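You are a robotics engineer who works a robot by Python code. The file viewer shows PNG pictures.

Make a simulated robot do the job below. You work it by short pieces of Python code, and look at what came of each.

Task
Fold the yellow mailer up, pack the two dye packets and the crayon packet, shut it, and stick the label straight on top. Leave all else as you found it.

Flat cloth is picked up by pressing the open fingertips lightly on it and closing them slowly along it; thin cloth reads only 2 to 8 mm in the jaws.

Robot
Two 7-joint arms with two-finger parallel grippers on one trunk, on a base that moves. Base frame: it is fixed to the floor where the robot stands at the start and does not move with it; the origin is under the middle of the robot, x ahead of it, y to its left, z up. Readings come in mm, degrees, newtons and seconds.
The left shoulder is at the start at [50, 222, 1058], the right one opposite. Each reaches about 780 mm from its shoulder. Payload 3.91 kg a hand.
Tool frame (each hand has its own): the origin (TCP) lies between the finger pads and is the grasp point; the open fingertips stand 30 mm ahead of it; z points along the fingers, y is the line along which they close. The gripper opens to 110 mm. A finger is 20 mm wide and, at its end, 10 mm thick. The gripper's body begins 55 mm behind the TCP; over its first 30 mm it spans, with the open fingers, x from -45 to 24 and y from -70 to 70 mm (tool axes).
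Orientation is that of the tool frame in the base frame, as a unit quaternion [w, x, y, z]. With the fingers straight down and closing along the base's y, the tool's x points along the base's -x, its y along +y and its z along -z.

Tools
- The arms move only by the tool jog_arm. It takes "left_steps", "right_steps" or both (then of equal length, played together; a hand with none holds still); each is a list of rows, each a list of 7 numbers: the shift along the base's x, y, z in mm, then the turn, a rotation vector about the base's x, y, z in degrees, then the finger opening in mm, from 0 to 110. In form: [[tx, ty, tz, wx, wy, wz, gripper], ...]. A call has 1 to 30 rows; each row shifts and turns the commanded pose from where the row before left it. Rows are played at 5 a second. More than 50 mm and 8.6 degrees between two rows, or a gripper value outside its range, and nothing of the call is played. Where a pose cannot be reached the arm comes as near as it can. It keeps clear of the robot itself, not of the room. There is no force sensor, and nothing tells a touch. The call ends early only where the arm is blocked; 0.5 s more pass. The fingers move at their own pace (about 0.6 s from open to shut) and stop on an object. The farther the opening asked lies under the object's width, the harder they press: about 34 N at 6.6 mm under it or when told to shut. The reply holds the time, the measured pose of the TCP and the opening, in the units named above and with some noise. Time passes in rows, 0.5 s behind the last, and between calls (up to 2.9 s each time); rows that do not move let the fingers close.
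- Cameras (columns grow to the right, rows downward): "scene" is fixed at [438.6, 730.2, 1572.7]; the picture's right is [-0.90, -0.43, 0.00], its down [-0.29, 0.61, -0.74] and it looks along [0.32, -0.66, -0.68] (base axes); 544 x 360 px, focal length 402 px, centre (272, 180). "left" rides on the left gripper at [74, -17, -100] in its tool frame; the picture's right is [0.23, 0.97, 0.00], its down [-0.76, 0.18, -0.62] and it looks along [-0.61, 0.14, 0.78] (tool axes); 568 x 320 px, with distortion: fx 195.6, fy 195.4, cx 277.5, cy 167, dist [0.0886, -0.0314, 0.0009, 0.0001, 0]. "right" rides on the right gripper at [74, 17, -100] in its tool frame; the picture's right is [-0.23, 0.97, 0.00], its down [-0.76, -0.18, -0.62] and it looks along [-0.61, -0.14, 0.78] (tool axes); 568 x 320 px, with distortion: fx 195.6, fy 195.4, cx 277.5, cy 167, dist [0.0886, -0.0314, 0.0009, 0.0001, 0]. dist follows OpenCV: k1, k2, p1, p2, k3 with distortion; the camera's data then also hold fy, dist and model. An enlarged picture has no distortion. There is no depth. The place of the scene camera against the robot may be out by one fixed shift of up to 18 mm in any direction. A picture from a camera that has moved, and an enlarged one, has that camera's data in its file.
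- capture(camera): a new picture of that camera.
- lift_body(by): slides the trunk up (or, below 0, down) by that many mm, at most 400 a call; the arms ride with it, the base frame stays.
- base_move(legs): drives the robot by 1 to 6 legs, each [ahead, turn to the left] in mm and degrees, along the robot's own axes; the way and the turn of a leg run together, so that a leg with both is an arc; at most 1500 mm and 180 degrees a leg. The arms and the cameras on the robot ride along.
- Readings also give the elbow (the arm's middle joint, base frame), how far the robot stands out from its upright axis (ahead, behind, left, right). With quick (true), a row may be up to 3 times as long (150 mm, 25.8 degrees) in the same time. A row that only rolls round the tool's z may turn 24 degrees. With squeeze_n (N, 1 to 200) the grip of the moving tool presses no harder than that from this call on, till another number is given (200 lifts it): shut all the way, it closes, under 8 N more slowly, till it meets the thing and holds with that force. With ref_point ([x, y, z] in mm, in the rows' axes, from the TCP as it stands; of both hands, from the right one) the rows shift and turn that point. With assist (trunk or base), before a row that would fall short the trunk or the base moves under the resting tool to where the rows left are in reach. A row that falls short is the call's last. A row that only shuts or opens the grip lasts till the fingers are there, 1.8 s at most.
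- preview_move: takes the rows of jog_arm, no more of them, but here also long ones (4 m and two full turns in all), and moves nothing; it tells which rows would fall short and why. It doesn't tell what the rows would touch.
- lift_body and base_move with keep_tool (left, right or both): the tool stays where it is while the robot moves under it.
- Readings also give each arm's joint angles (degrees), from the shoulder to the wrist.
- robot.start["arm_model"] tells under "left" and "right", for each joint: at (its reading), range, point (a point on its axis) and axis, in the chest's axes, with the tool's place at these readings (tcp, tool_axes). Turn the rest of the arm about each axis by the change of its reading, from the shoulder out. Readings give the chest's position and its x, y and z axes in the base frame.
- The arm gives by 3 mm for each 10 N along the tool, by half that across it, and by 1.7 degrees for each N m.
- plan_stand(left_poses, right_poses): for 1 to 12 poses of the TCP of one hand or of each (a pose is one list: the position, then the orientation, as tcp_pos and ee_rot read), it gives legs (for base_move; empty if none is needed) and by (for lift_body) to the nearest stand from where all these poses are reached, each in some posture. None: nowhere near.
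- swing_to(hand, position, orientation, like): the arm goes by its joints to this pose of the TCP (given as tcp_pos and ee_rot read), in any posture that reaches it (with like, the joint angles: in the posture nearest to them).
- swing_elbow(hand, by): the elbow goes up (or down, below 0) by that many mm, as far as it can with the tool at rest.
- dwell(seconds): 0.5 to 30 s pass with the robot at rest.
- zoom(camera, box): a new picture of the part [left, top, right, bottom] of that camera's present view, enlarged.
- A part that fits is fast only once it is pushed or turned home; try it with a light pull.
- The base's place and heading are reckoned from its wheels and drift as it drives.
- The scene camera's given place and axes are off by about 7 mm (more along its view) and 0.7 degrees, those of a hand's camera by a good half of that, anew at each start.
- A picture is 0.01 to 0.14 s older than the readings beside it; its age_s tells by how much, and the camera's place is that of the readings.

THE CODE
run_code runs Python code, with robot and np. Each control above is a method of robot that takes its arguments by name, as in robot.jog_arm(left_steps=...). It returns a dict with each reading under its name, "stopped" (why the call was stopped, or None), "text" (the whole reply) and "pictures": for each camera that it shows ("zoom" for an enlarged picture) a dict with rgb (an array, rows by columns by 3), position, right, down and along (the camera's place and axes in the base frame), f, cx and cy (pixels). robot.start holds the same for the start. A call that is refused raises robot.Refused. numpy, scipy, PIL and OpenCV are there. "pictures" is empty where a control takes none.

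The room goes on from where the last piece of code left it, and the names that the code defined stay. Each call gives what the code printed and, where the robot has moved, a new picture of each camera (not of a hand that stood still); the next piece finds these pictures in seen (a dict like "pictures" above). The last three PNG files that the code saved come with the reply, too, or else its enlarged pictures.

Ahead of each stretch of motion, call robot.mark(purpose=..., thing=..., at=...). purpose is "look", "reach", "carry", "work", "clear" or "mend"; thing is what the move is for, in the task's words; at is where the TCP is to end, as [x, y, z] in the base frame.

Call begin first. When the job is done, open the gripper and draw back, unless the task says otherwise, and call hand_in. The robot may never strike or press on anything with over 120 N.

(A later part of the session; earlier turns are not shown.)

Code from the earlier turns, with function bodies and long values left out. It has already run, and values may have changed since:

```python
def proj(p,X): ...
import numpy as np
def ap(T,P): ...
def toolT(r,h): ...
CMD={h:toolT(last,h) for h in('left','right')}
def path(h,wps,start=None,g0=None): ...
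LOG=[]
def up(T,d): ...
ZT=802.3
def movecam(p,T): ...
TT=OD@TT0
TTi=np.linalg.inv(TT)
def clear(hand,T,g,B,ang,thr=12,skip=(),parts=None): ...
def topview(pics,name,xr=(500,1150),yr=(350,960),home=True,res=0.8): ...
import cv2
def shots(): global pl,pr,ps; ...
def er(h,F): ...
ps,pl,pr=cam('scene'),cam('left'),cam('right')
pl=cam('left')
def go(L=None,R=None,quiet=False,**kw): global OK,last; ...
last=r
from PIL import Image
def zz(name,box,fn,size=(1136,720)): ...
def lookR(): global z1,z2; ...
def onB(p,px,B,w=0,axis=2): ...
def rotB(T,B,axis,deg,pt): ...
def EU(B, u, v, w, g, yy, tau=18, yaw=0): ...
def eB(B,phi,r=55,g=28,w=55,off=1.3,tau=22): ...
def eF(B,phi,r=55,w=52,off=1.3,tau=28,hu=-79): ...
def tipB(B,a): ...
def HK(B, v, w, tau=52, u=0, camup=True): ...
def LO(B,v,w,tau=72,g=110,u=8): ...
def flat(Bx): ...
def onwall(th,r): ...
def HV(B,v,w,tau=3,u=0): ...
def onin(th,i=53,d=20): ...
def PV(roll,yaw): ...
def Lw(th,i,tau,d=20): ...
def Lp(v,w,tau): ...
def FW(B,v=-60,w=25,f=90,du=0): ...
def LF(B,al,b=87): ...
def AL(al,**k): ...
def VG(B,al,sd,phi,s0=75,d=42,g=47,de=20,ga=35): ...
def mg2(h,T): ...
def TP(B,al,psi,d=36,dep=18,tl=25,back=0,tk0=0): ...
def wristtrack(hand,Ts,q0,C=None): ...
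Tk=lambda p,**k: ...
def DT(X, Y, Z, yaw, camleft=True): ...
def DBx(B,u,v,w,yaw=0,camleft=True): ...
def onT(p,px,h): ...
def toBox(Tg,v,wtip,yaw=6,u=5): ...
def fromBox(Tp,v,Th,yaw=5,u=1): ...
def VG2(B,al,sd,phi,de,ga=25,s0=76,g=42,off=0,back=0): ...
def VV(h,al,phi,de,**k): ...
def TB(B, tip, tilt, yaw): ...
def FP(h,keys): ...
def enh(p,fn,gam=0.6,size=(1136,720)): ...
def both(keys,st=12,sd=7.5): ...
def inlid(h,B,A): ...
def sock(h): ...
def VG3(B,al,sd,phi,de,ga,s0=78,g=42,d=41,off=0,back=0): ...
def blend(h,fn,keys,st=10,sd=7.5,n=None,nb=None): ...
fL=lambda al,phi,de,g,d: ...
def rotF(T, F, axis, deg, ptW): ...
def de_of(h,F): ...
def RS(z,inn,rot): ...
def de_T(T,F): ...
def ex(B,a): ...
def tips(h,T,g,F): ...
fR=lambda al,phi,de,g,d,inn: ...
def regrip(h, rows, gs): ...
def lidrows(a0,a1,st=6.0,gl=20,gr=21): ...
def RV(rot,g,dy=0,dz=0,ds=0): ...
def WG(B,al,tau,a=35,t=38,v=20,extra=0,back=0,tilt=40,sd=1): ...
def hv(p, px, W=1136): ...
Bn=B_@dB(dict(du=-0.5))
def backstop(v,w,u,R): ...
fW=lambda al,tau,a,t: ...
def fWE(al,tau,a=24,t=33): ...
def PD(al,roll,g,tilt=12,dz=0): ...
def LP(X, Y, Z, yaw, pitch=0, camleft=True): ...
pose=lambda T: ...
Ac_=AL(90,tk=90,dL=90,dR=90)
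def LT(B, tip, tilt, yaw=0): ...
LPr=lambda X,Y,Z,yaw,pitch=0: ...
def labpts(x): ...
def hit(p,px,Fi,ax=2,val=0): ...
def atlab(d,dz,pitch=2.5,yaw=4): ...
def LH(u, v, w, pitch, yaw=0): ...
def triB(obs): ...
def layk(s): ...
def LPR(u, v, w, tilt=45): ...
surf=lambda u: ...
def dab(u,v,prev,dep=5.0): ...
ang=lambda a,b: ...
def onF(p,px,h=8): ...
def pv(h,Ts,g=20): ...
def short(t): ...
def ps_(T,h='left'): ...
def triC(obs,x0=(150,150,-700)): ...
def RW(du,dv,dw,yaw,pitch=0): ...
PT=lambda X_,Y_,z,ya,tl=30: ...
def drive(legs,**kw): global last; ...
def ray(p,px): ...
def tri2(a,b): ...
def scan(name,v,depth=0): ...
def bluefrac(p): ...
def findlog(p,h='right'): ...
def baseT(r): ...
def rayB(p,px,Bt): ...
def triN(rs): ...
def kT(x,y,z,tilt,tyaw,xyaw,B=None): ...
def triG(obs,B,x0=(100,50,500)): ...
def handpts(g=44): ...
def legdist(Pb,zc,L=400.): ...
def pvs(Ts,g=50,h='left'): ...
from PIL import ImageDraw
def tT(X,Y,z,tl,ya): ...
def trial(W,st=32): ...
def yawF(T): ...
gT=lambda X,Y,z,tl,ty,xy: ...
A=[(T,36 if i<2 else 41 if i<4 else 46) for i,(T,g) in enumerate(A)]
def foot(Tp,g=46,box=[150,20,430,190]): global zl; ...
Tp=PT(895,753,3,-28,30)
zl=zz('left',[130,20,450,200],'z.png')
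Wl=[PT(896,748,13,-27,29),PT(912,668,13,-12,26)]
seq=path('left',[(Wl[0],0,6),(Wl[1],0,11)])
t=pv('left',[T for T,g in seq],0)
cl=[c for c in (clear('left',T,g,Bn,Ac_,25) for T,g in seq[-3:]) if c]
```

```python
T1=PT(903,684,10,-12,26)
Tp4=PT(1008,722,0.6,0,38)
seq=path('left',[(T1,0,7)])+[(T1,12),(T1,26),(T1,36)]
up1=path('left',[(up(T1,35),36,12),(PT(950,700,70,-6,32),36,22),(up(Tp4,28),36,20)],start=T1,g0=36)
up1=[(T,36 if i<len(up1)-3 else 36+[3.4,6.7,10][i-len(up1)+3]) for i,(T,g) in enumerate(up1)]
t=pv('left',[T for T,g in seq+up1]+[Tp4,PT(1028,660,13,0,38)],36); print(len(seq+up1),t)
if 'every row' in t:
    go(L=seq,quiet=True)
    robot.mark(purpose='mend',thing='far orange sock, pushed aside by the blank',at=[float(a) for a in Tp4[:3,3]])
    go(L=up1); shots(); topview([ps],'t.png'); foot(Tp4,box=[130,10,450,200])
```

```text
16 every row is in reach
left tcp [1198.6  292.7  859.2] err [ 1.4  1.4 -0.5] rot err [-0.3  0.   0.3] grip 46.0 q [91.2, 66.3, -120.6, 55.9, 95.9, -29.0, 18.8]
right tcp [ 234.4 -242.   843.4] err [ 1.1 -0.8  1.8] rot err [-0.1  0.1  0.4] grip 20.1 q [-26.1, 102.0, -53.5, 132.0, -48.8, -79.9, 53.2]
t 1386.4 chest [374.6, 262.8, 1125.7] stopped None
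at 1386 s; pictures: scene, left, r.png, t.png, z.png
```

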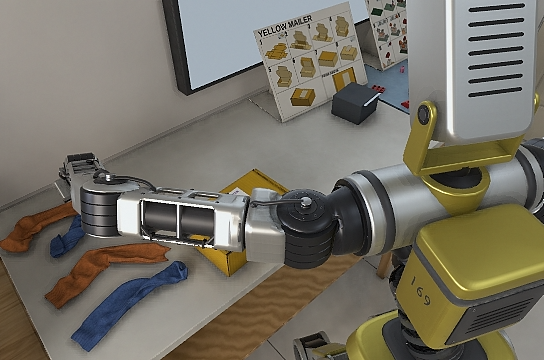

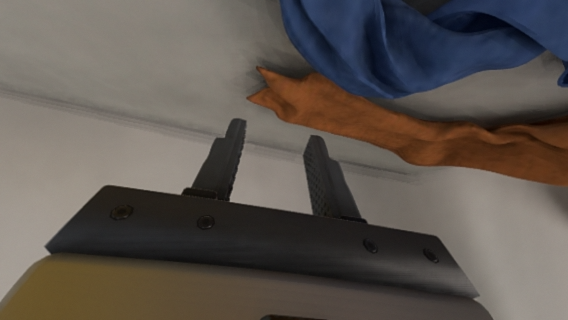

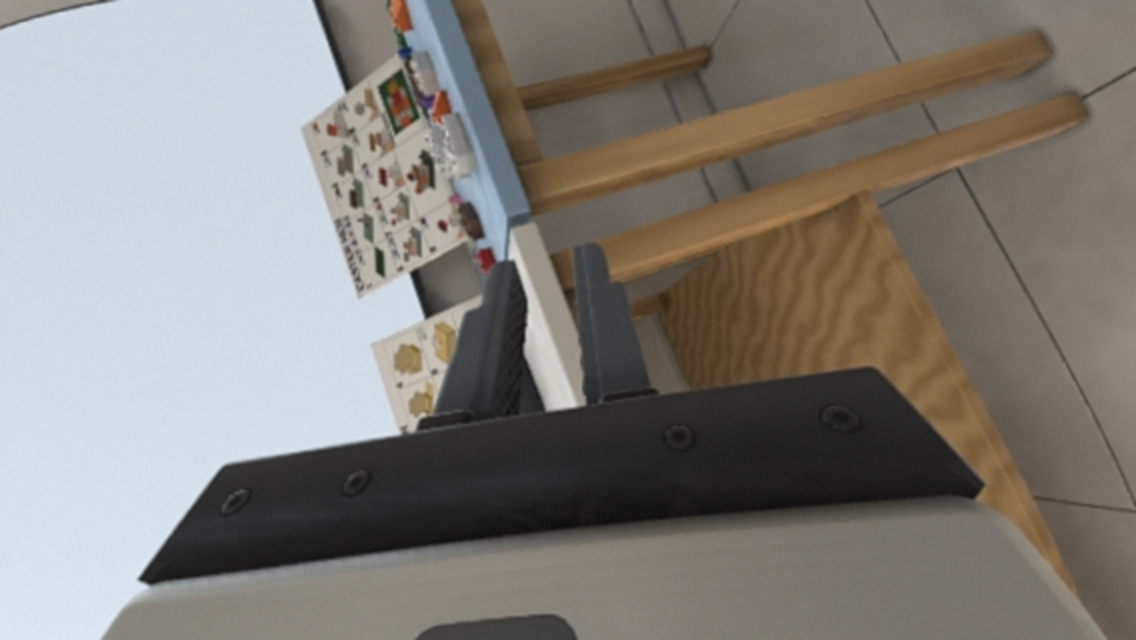

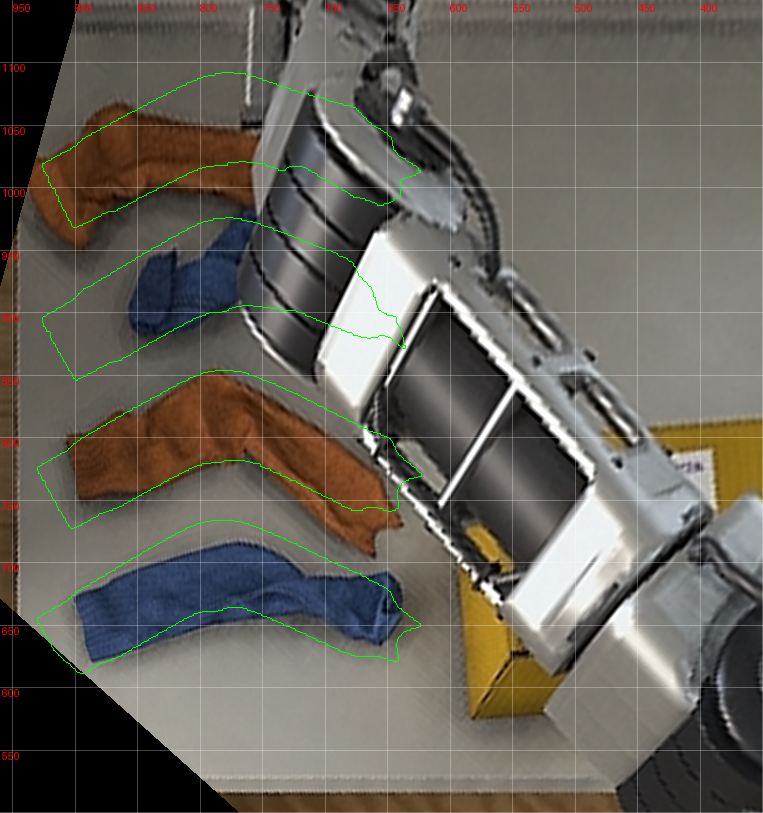

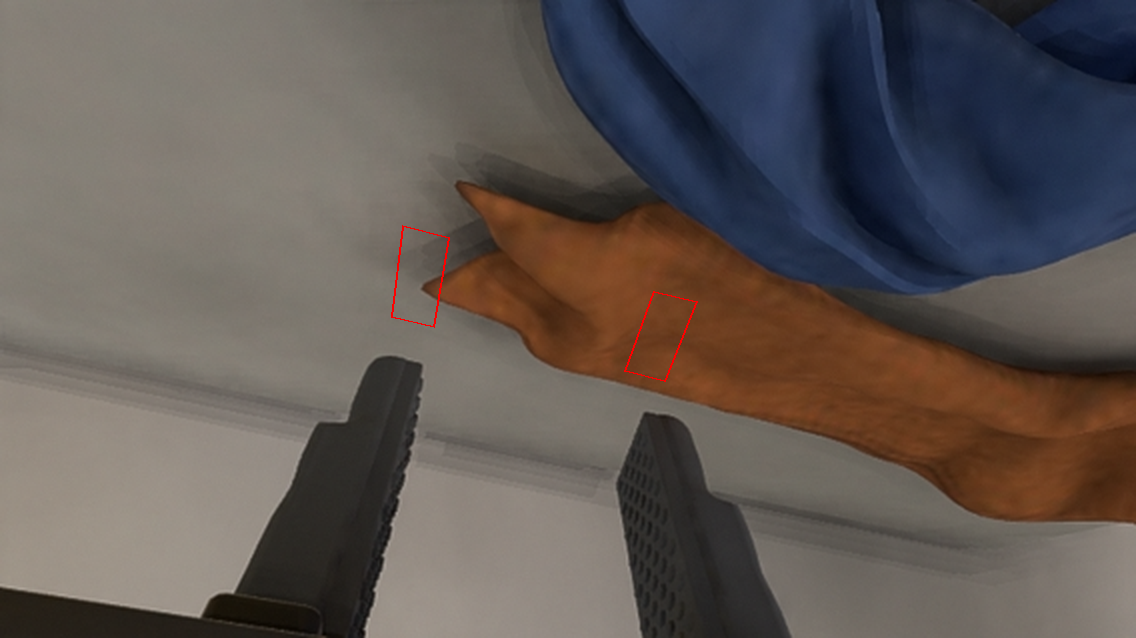

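```python
Tp4=PT(1004,725,0.6,0,38)
seq=path('left',[(up(Tp4,10),46,9),(Tp4,46,5)])+[(Tp4,g) for g in (40,34,28,22,16,10,4,0,0)]
go(L=seq); print(er('left',TT)); zl=zz('left',[130,10,450,200],'z.png')
```

```text
left tcp [1194.7  295.2  833.3] err [ 0.  -0.4  1.6] rot err [-0.4 -0.1  0.1] grip 3.6 q [86.7, 65.6, -120.0, 54.7, 96.8, -25.4, 18.8]
right tcp [ 234.3 -241.9  843.4] err [ 1.  -0.7  1.8] rot err [-0.1  0.1  0.4] grip 20.1 q [-26.1, 102.0, -53.5, 132.0, -48.8, -79.9, 53.2]
t 1394.7 chest [374.5, 262.8, 1125.7] stopped None
(array([ 0.2, -0.4,  1.6]), array([-0.4, -0.3,  0.1]), 3.6)
at 1395 s; pictures: scene, left, z.png
```

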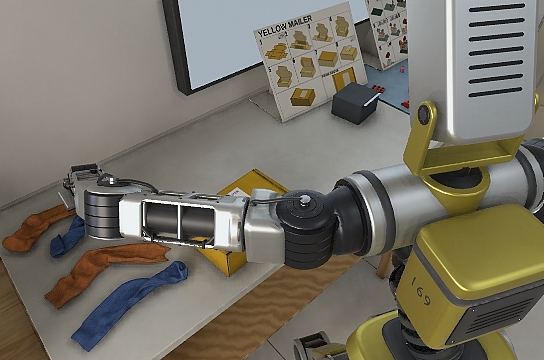

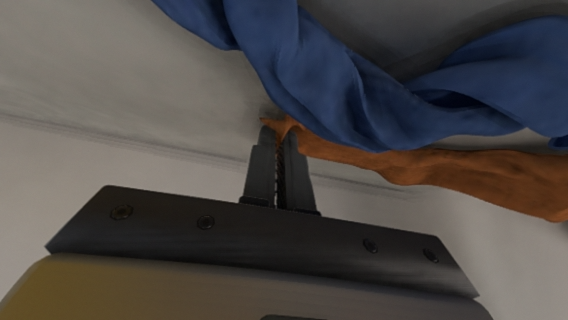

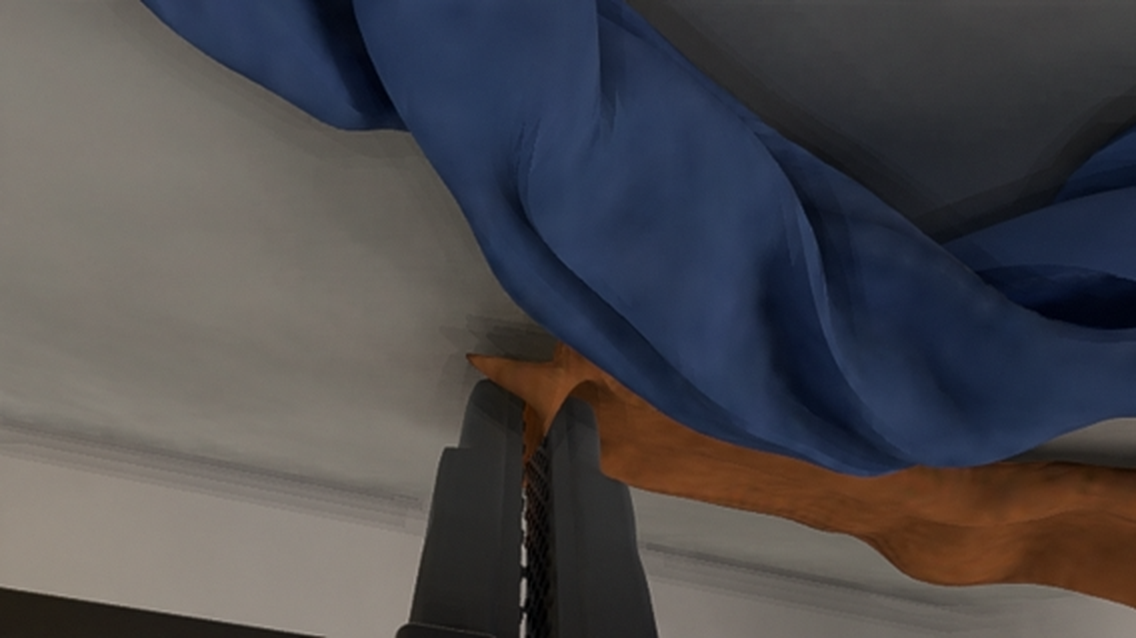

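```python
Wl=[PT(1008,722,13,0,38),PT(1036,682,13,0,39)]
seq=path('left',[(Wl[0],0,6),(Wl[1],0,10)]); t=pv('left',[T for T,g in seq],0); print(len(seq),t)
if 'every row' in t:
    robot.mark(purpose='mend',thing='far orange sock, drawn back to its place',at=[float(a) for a in Wl[-1][:3,3]])
    go(L=seq); print(er('left',TT)); shots(); topview([ps],'t.png')
```

```text
8 every row is in reach
left tcp [1207.4  244.5  843.9] err [-0.1  0.6 -0. ] rot err [-0.1  0.3  0.6] grip 3.6 q [85.9, 57.5, -118.0, 48.0, 96.0, -28.1, 22.1]
right tcp [ 234.3 -242.1  843.3] err [ 1.  -0.9  1.7] rot err [-0.1  0.1  0.4] grip 20.1 q [-26.1, 102.0, -53.5, 132.1, -48.8, -79.9, 53.2]
t 1396.6 chest [374.6, 262.6, 1125.7] stopped None
(array([-0.3,  0.5, -0. ]), array([-0.2,  0.2,  0.6]), 3.6)
at 1397 s; pictures: scene, left, l.png, r.png, t.png
```

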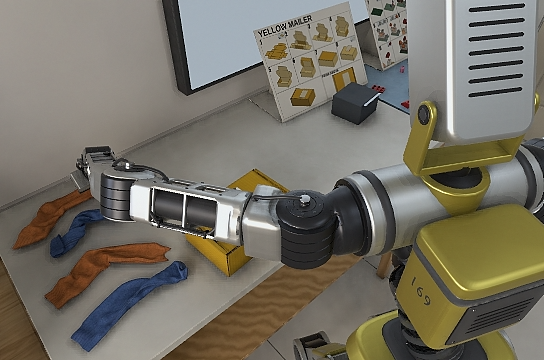

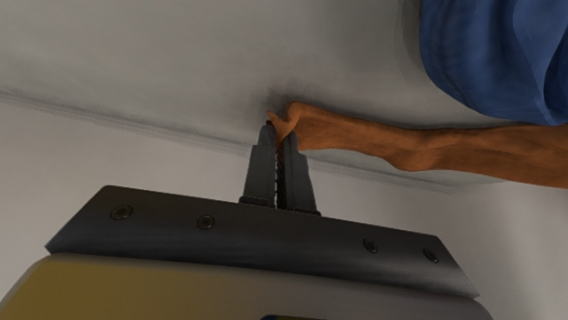

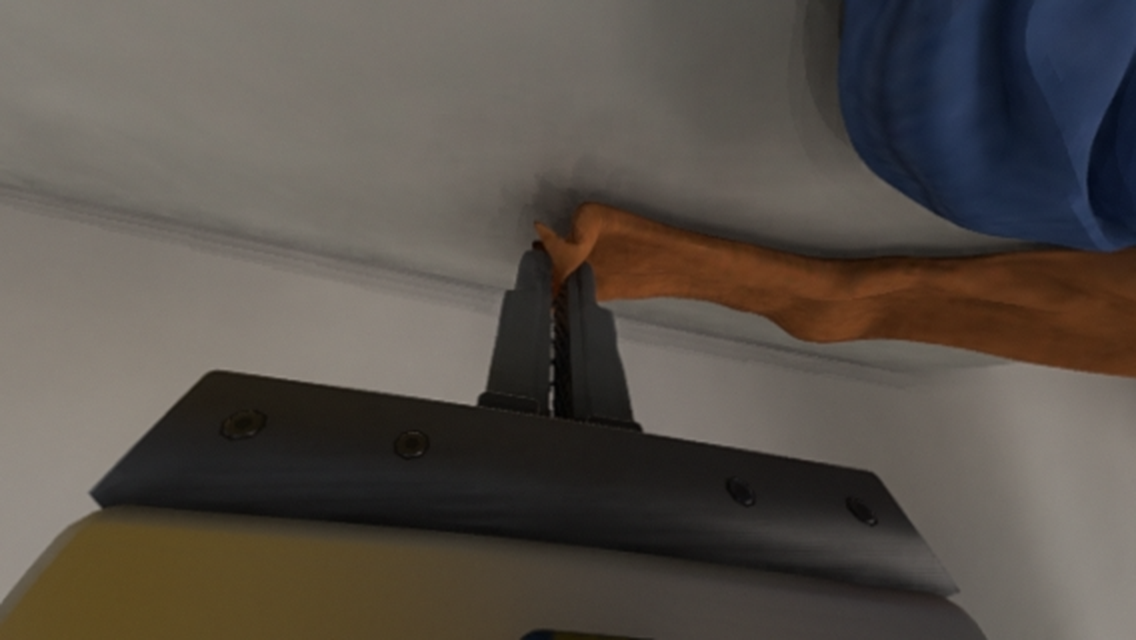

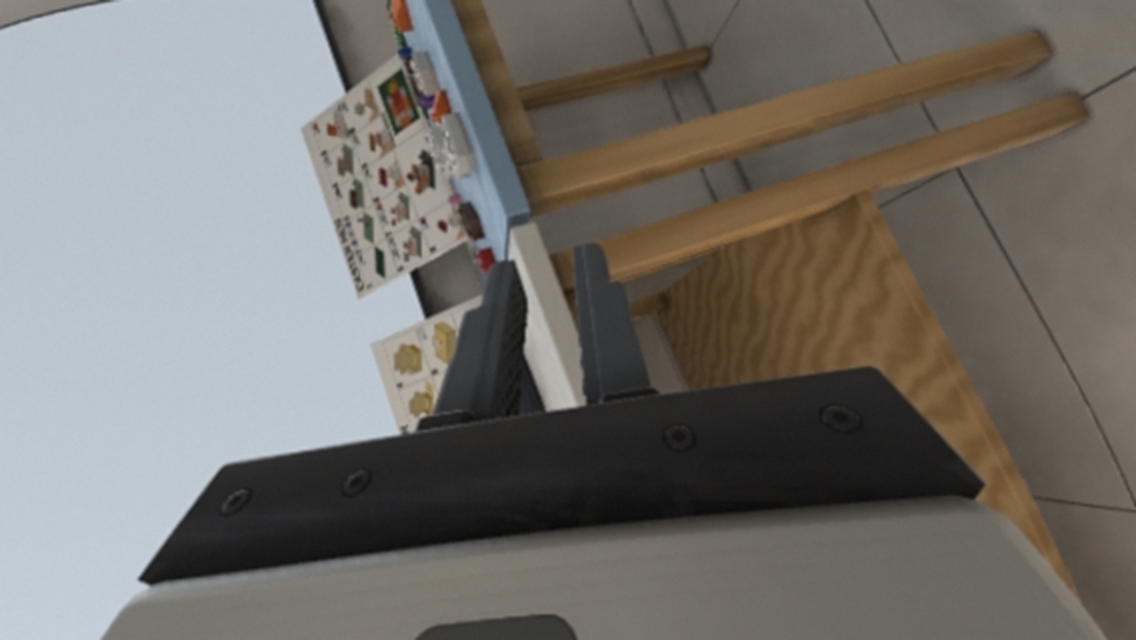

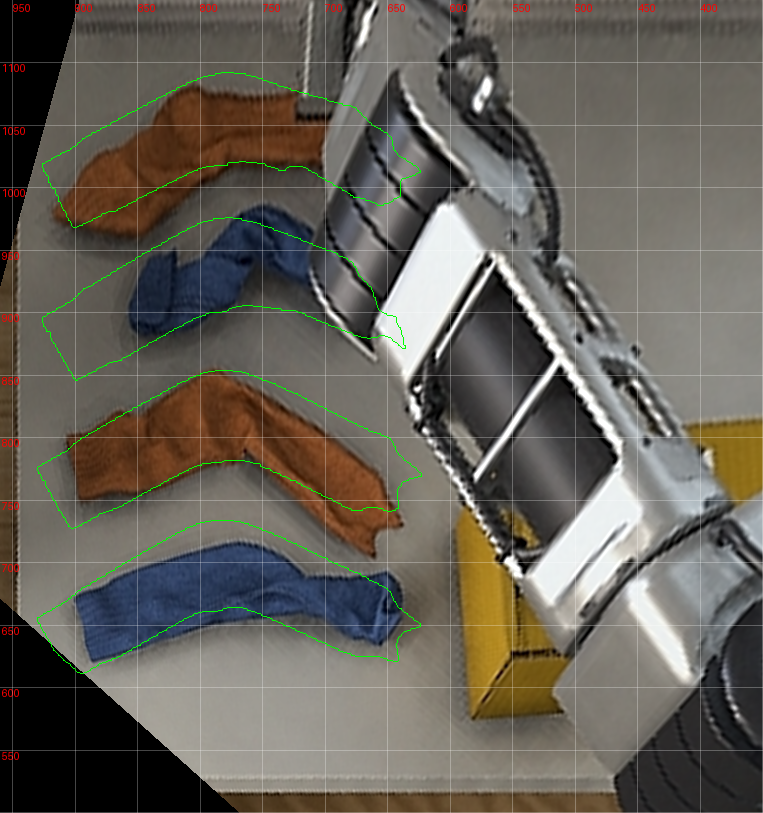

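```python
def logat(t): return min(LOG,key=lambda r:abs(r['t']-t))
def camAt(t): return movecam(pl,toolT(logat(t),'left')@np.linalg.inv(toolT(last,'left')))
cA,cB,cC=camAt(1358.5),camAt(1368.9),camAt(1355.9)
for k,obs in dict(green_low=[(cA,(618,240)),(cB,(800,252)),(cC,(792,250))],purple_low=[(cA,(642,182)),(cB,(914,182)),(cC,(822,198))],purple_top=[(cA,(786,186)),]).items():
    if len(obs)>1:
        P,e=triG(obs,TT,(950,1000,820)); print(k,P-[0,0,ZT],e)
for k,(c,px) in dict(g_edge_top=(cA,(690,420)),g_edgeB=(cB,(824,455))).items():
    o,d=ray(c,np.array(px)/2); print(k,ap(TTi,o).round(),(TTi[:3,:3]@d).round(2))
```

```text
green_low [ 991.  1046.8  -84.4] 18.9
purple_low [ 870.5 1046.6  -58.8] 10.1
g_edge_top [ 587.  906. 1228.] [ 0.8  0.4 -0.4]
g_edgeB [ 634.  679. 1046.] [ 0.7  0.7 -0.1]
at 1397 s; pictures: none, as the robot has not moved
```

```python
T1=CMD['left']; Tp3=PT(900,682,2,-28,30)
seq=[(T1,12),(T1,26),(T1,36)]
up1=path('left',[(up(T1,35),36,12),(PT(960,672,75,-14,34),36,22),(up(Tp3,30),36,20)],start=T1,g0=36)
up1=[(T,36 if i<len(up1)-3 else 36+[3.4,6.7,10][i-len(up1)+3]) for i,(T,g) in enumerate(up1)]
t=pv('left',[T for T,g in seq+up1],36); print(len(seq+up1),t)
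print([c for c in (clear('left',T,46,Bn,Ac_,25) for T in (up1[-1][0],Tp3)) if c])
if 'every row' in t:
    robot.mark(purpose='mend',thing='far blue sock, still twisted',at=[float(a) for a in Tp3[:3,3]])
    go(L=seq+up1); shots(); topview([ps],'t.png'); foot(Tp3,box=[130,10,450,200])
```

```text
14 every row is in reach
[[('f+', 'table', 2), ('f-', 'table', 2)]]
left tcp [1089.9  295.7  864.8] err [ 2.  -0.5  0.5] rot err [-0.2 -0.   0. ] grip 45.2 q [98.6, 83.8, -118.1, 81.7, 99.1, -40.9, -9.5]
right tcp [ 234.3 -242.   843.4] err [ 1.  -0.8  1.8] rot err [-0.1  0.1  0.4] grip 20.1 q [-26.1, 102.4, -53.6, 132.3, -48.7, -80.0, 53.4]
t 1400.1 chest [373.6, 262.7, 1125.0] stopped None
at 1400 s; pictures: scene, left, r.png, t.png, z.png
```

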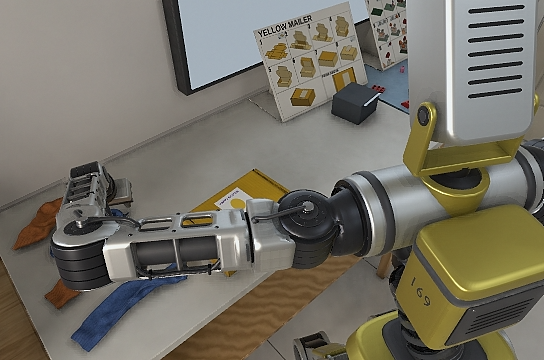

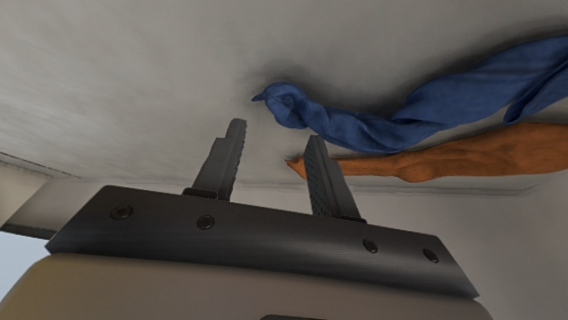

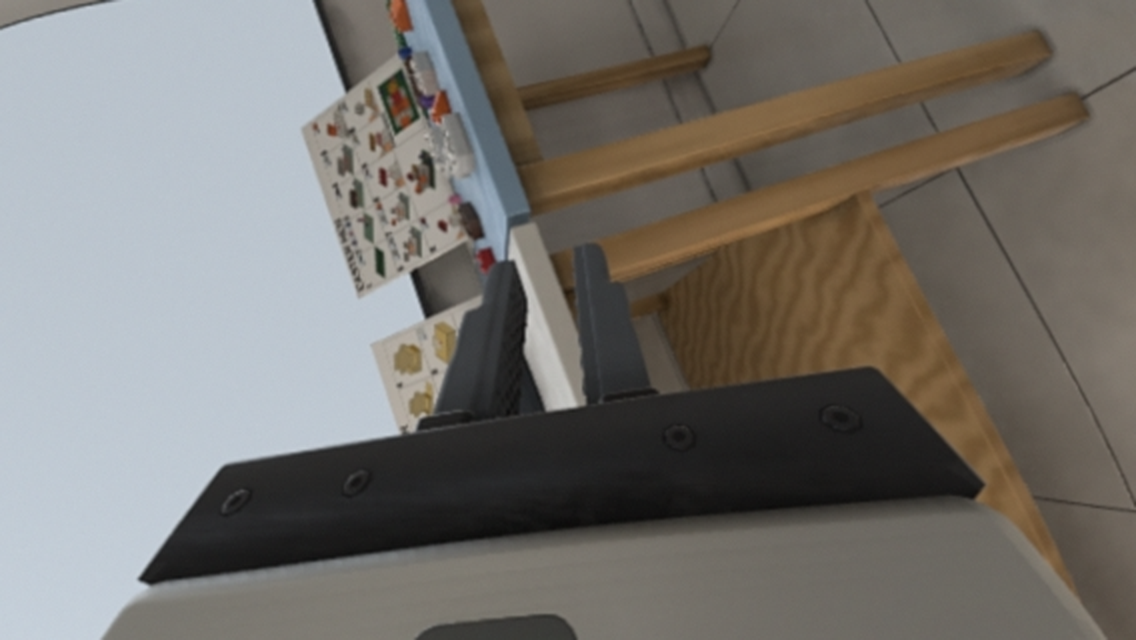

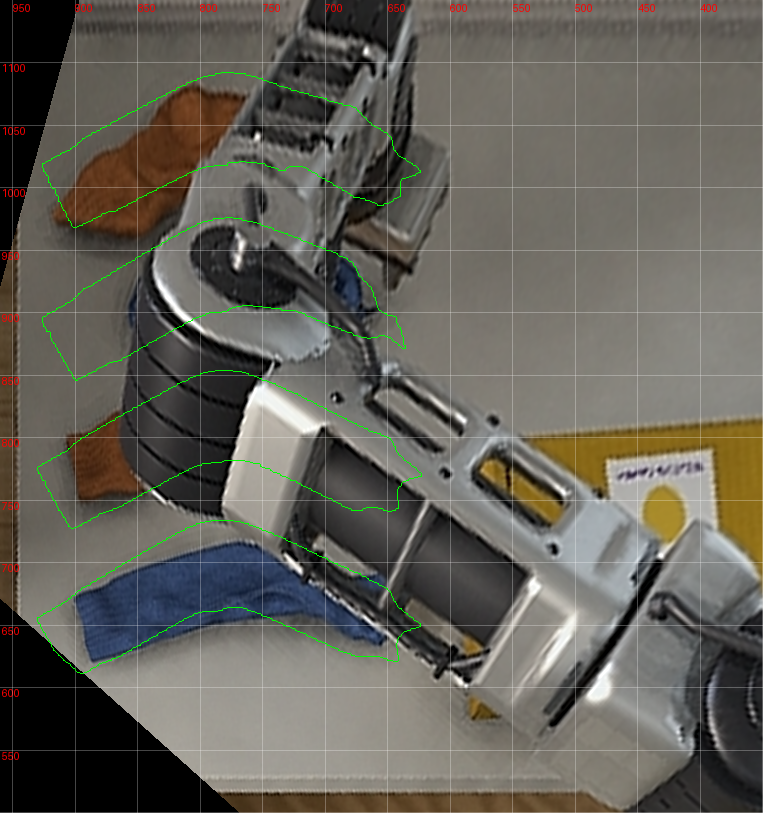

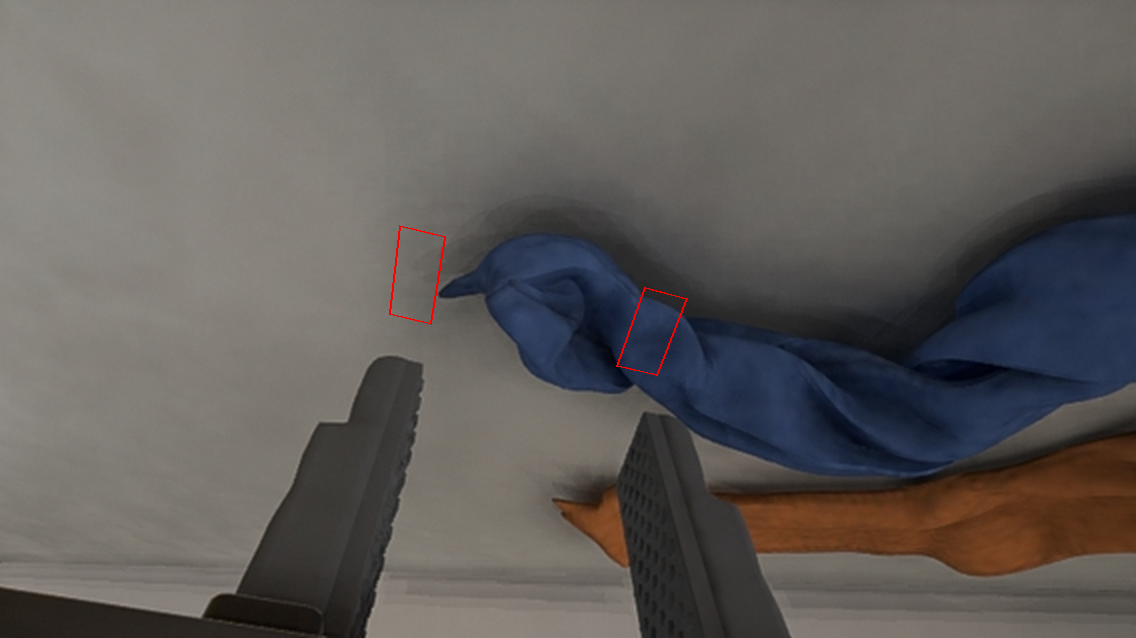

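```python
Tp3=PT(897,683,2,-28,30)
seq=path('left',[(up(Tp3,12),46,9),(Tp3,46,5)])+[(Tp3,g) for g in (40,34,28,22,16,10,4,0,0)]
Wl=[gT(905,695,45,30,-25,155),gT(915,755,140,30,-10,165),gT(905,840,240,30,5,172),gT(900,880,300,32,8,175)]
s2=path('left',[(Wl[0],0,12)]+[(T,0,20) for T in Wl[1:]],start=Tp3,g0=0)
t=pv('left',[Tp3]+[T for T,g in s2],0); print(len(s2),t)
if 'every row' in t:
    go(L=seq,quiet=True); print(er('left',TT))
    if last['left_gripper_width']>2:
        robot.mark(purpose='mend',thing='far blue sock, hung straight',at=[float(a) for a in Wl[-1][:3,3]])
        go(L=s2)
    shots(); zl=zz('left',[130,0,450,200],'z.png'); zs=zz('scene',[0,130,200,330],'z2.png')
```

```text
21 every row is in reach
(array([1.4, 1.5, 0.3]), array([-0.6,  0.2,  0.2]), 3.8)
left tcp [1153.7  477.1 1125.6] err [ 2.  -1.3 -1.2] rot err [-0.4 -0.1  0.4] grip 3.7 q [119.5, 86.2, -86.1, 60.5, 72.6, -87.5, -12.7]
right tcp [ 234.2 -242.1  843.1] err [ 0.9 -0.9  1.5] rot err [-0.3  0.   0.4] grip 20.1 q [-26.2, 101.3, -53.3, 131.5, -49.0, -79.7, 52.9]
t 1409.9 chest [373.6, 261.6, 1128.2] stopped None
at 1412 s; pictures: scene, left, r.png, z.png, z2.png
```

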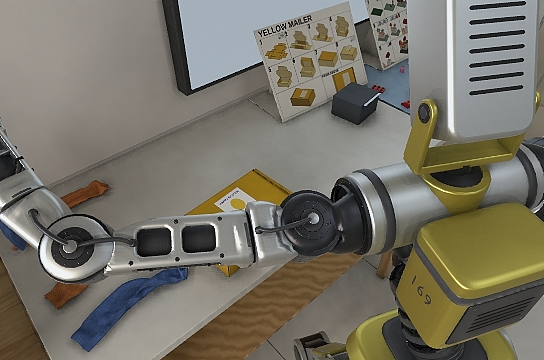

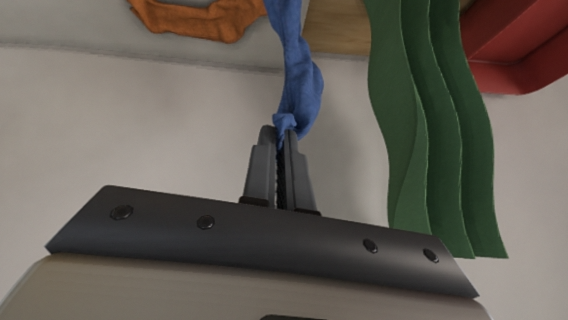

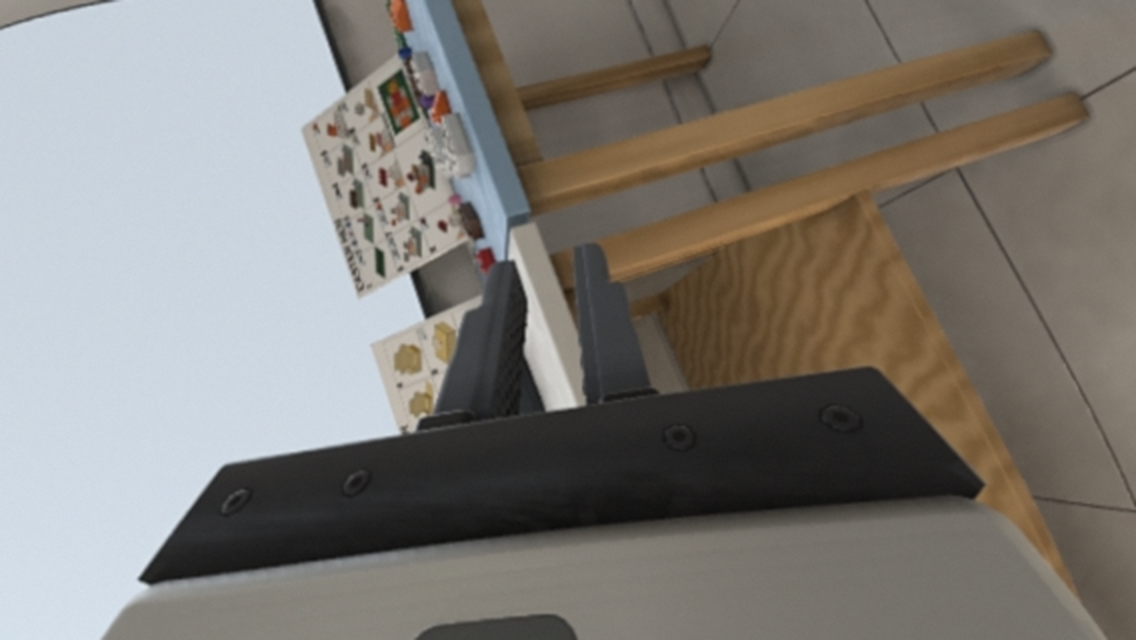

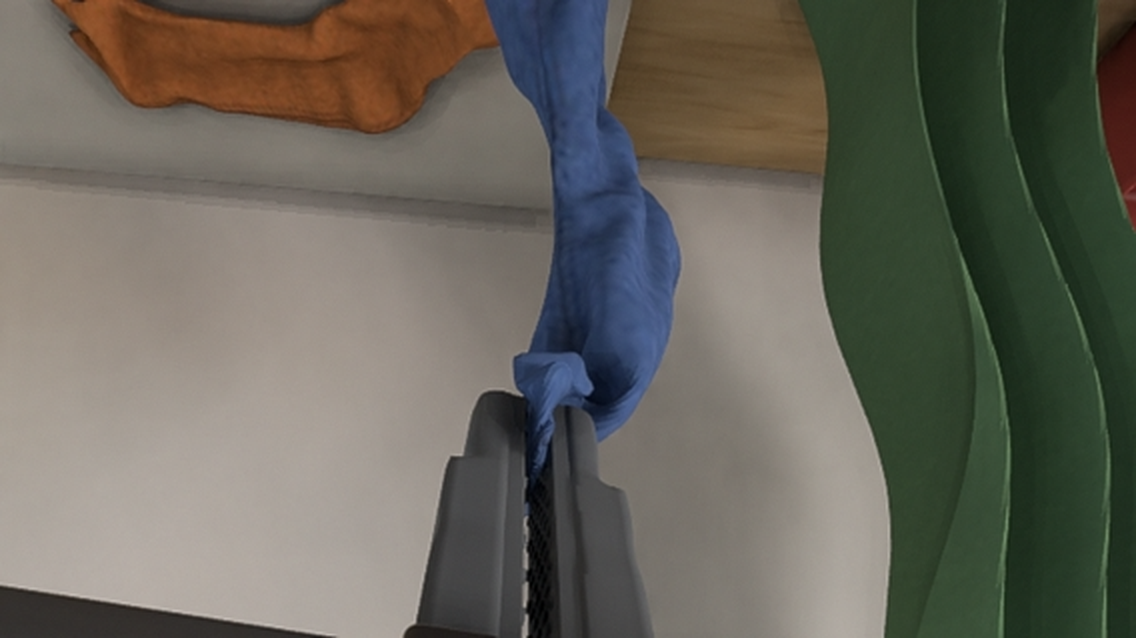

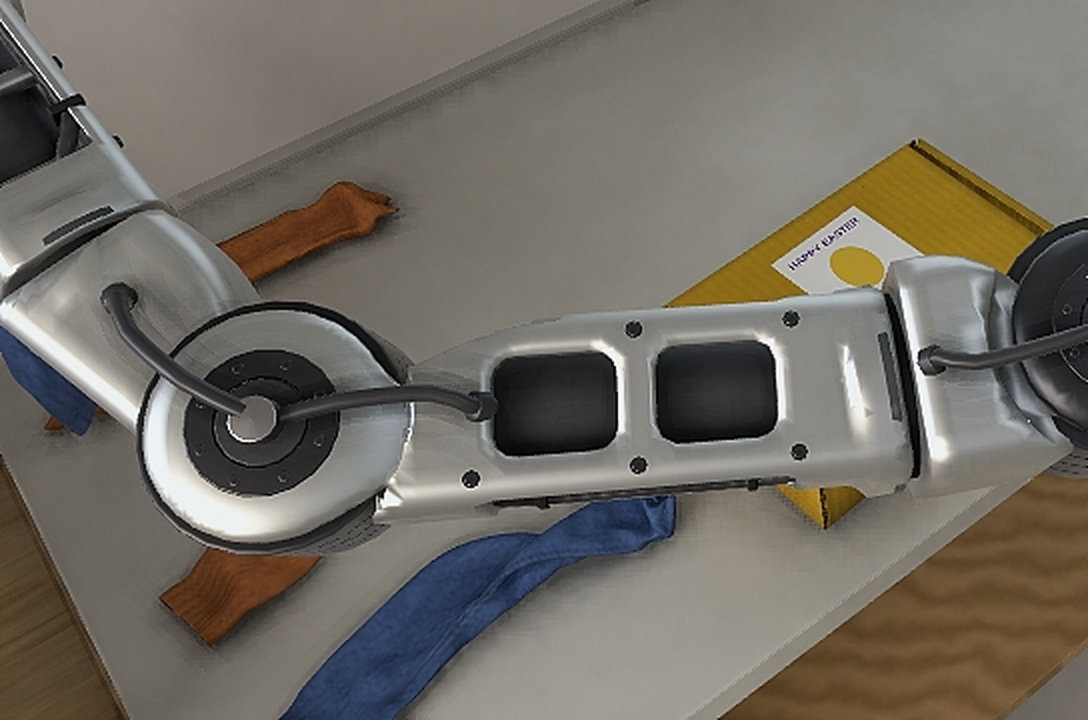

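```python
for px in [(82,435),(100,408),(12,375),(0,330)]:
    o,d=ray(zs,np.array(px)/2); o=ap(TTi,o); d=TTi[:3,:3]@d
    print(px,[(o+d*(X-o[0])/d[0]-[0,0,ZT]).round() for X in (860,890,920)])
for px in [(262,0),(302,0),(283,60),(322,80)]:
    q=cv2.undistortPoints(np.array([[px]],float),np.array([[pl['f'],0,pl['cx']],[0,pl['fy'],pl['cy']],[0,0,1]]),np.array(pl['dist']))[0,0]
    o=ap(TTi,pl['position']); d=TTi[:3,:3]@(np.array(pl['along'])+q[0]*np.array(pl['right'])+q[1]*np.array(pl['down']))
    print('L',px,[(o+d*(X-o[0])/d[0]-[0,0,ZT]).round() for X in (860,890,920)])
```

```text
(82, 435) [array([860., 896.,  94.]), array([890., 898.,  67.]), array([920., 900.,  39.])]
(100, 408) [array([860., 881., 107.]), array([890., 883.,  79.]), array([920., 884.,  52.])]
(12, 375) [array([860., 907., 157.]), array([890., 910., 132.]), array([920., 912., 107.])]
(0, 330) [array([860., 900., 189.]), array([890., 902., 165.]), array([920., 904., 141.])]
L (262, 0) [array([860., 866., 224.]), array([890., 866., 175.]), array([920., 867., 126.])]
L (302, 0) [array([860., 892., 219.]), array([890., 902., 169.]), array([920., 911., 118.])]
L (283, 60) [array([860., 879., 271.]), array([890., 883., 238.]), array([920., 888., 205.])]
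L (322, 80) [array([860., 901., 283.]), array([890., 914., 254.]), array([920., 926., 225.])]
at 1412 s; pictures: none, as the robot has not moved
```

```python
Wl=[gT(900,897,228,32,8,175),gT(912,826,170,30,4,173),gT(914,746,92,28,-4,170),gT(908,670,15,26,-12,168)]
seq=path('left',[(Wl[0],0,20),(Wl[1],0,16),(Wl[2],0,16),(Wl[3],0,14)]); t=pv('left',[T for T,g in seq],0); print(len(seq),t)
cl=[c for c in (clear('left',T,g,Bn,Ac_,22) for T,g in seq[-2:]+[(Wl[-1],40)]) if c]; print(cl)
if 'every row' in t and all(d>=10 for c in cl for n,pn,d in c if pn!='table'):
    robot.mark(purpose='mend',thing='far blue sock, laid out in its place',at=[float(a) for a in Wl[-1][:3,3]])
    go(L=seq); print(er('left',TT)); shots(); topview([ps],'t.png'); topview([pl],'t2.png',xr=(750,1150),yr=(580,960),res=0.55)
```

```text
25 every row is in reach
[[('f+', 'table', 20), ('f-', 'table', 20)], [('f+', 'table', 11), ('f-', 'table', 11)], [('f+', 'table', 11), ('f-', 'table', 11)]]
left tcp [1087.   285.1  844.2] err [3.1 0.5 0.9] rot err [-0.1  0.   0.5] grip 3.7 q [84.9, 79.3, -106.8, 82.9, 81.9, -43.5, 21.9]
right tcp [ 234.3 -241.9  843.4] err [ 1.  -0.7  1.8] rot err [-0.1  0.1  0.4] grip 20.1 q [-26.3, 100.4, -53.1, 130.9, -49.3, -79.4, 52.6]
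t 1417.5 chest [374.2, 263.4, 1133.4] stopped None
(array([2.6, 1.6, 0.9]), array([-0.1,  0. ,  0.5]), 3.7)
at 1418 s; pictures: scene, left, r.png, t.png, t2.png
```

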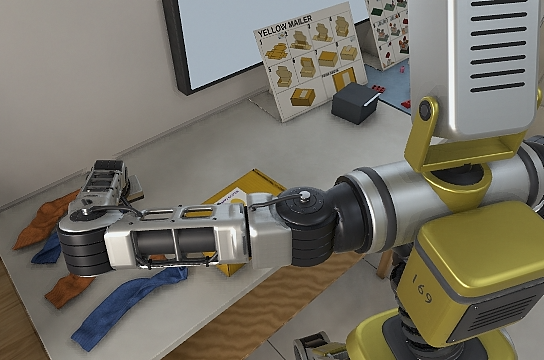

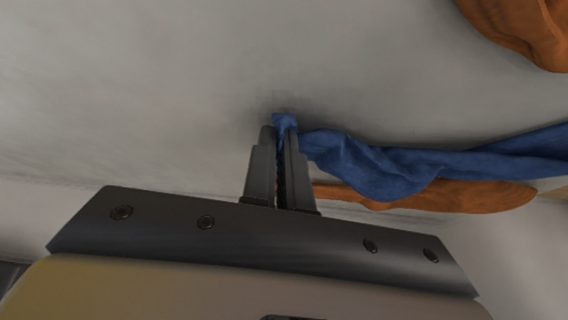

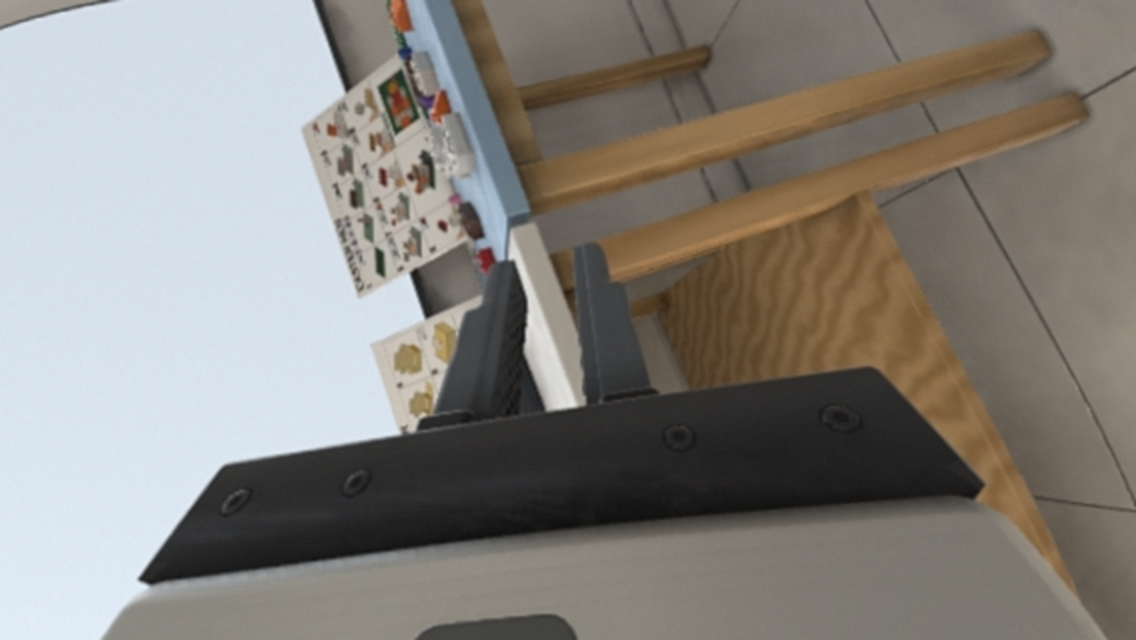

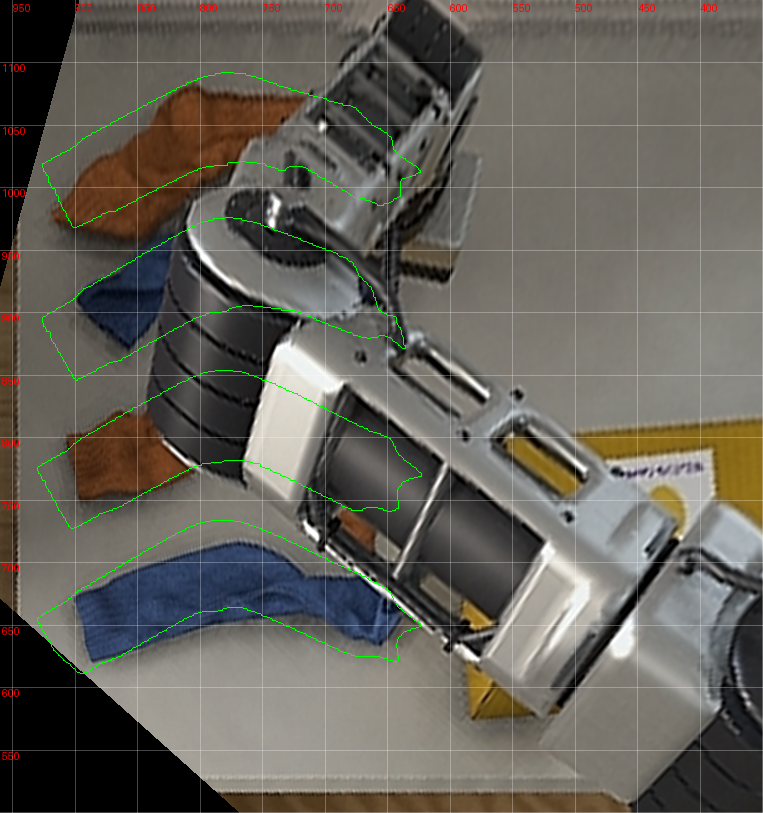

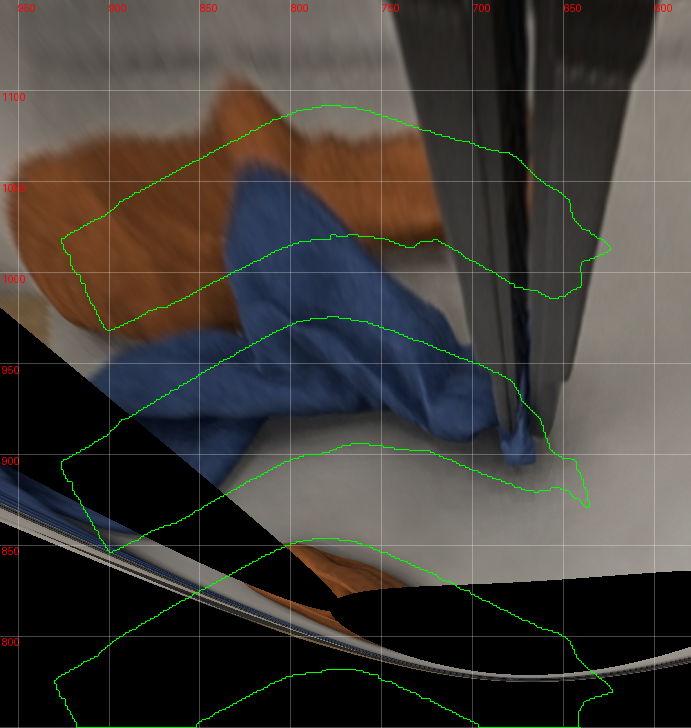

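```python
T1=CMD['left']; Tf=gT(630,810,270,8,10,185)
seq=[(T1,12),(T1,26),(T1,36)]
up1=path('left',[(up(T1,40),36,13),(gT(840,700,150,22,0,175),36,30),(Tf,36,36)],start=T1,g0=36)
n=len(up1); up1=[(T,36 if i<4 else min(80,36+6*(i-3))) for i,(T,g) in enumerate(up1)]
up1=[(T,g if g<78 else 78) for T,g in up1]
t=pv('left',[T for T,g in seq+up1],36); print(len(seq+up1),t); wristtrack('left',[T for T,g in up1[::3]],last['left_joint angles'])
if 'every row' in t:
    robot.mark(purpose='clear',thing='socks and yellow mailer',at=[float(a) for a in Tf[:3,3]])
    go(L=seq+up1); shots(); topview([pl],'t2.png'); print('elbow',ap(TTi,last['left_elbow']).round())
```

```text
19 every row is in reach
33 [92, 80, -113, 84, 82, -44, 22] 41 [90, 82, -105, 86, 82, -50, 21] 27 [119, 92, -119, 99, 78, -70, 27] 22 [125, 103, -107, 109, 78, -92, 26] 1 [130, 111, -95, 113, 82, -114, 24] 0 [93, 122, -59, 113, 98, -114, 21] 
left tcp [ 890.2  514.6 1102.5] err [3.5 1.5 1.5] rot err [-0.1 -0.   0.6] grip 78.0 q [93.3, 120.9, -58.4, 111.5, 98.1, -115.3, 21.7]
right tcp [ 234.4 -242.2  843.6] err [ 1.1 -1.   2. ] rot err [-0.3  0.   0.4] grip 20.1 q [-25.1, 101.1, -54.2, 131.5, -49.1, -79.4, 52.7]
t 1422.7 chest [373.4, 263.1, 1129.9] stopped None
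elbow [ 367.  859. 1130.]
at 1423 s; pictures: scene, left, l.png, r.png, t2.png
```

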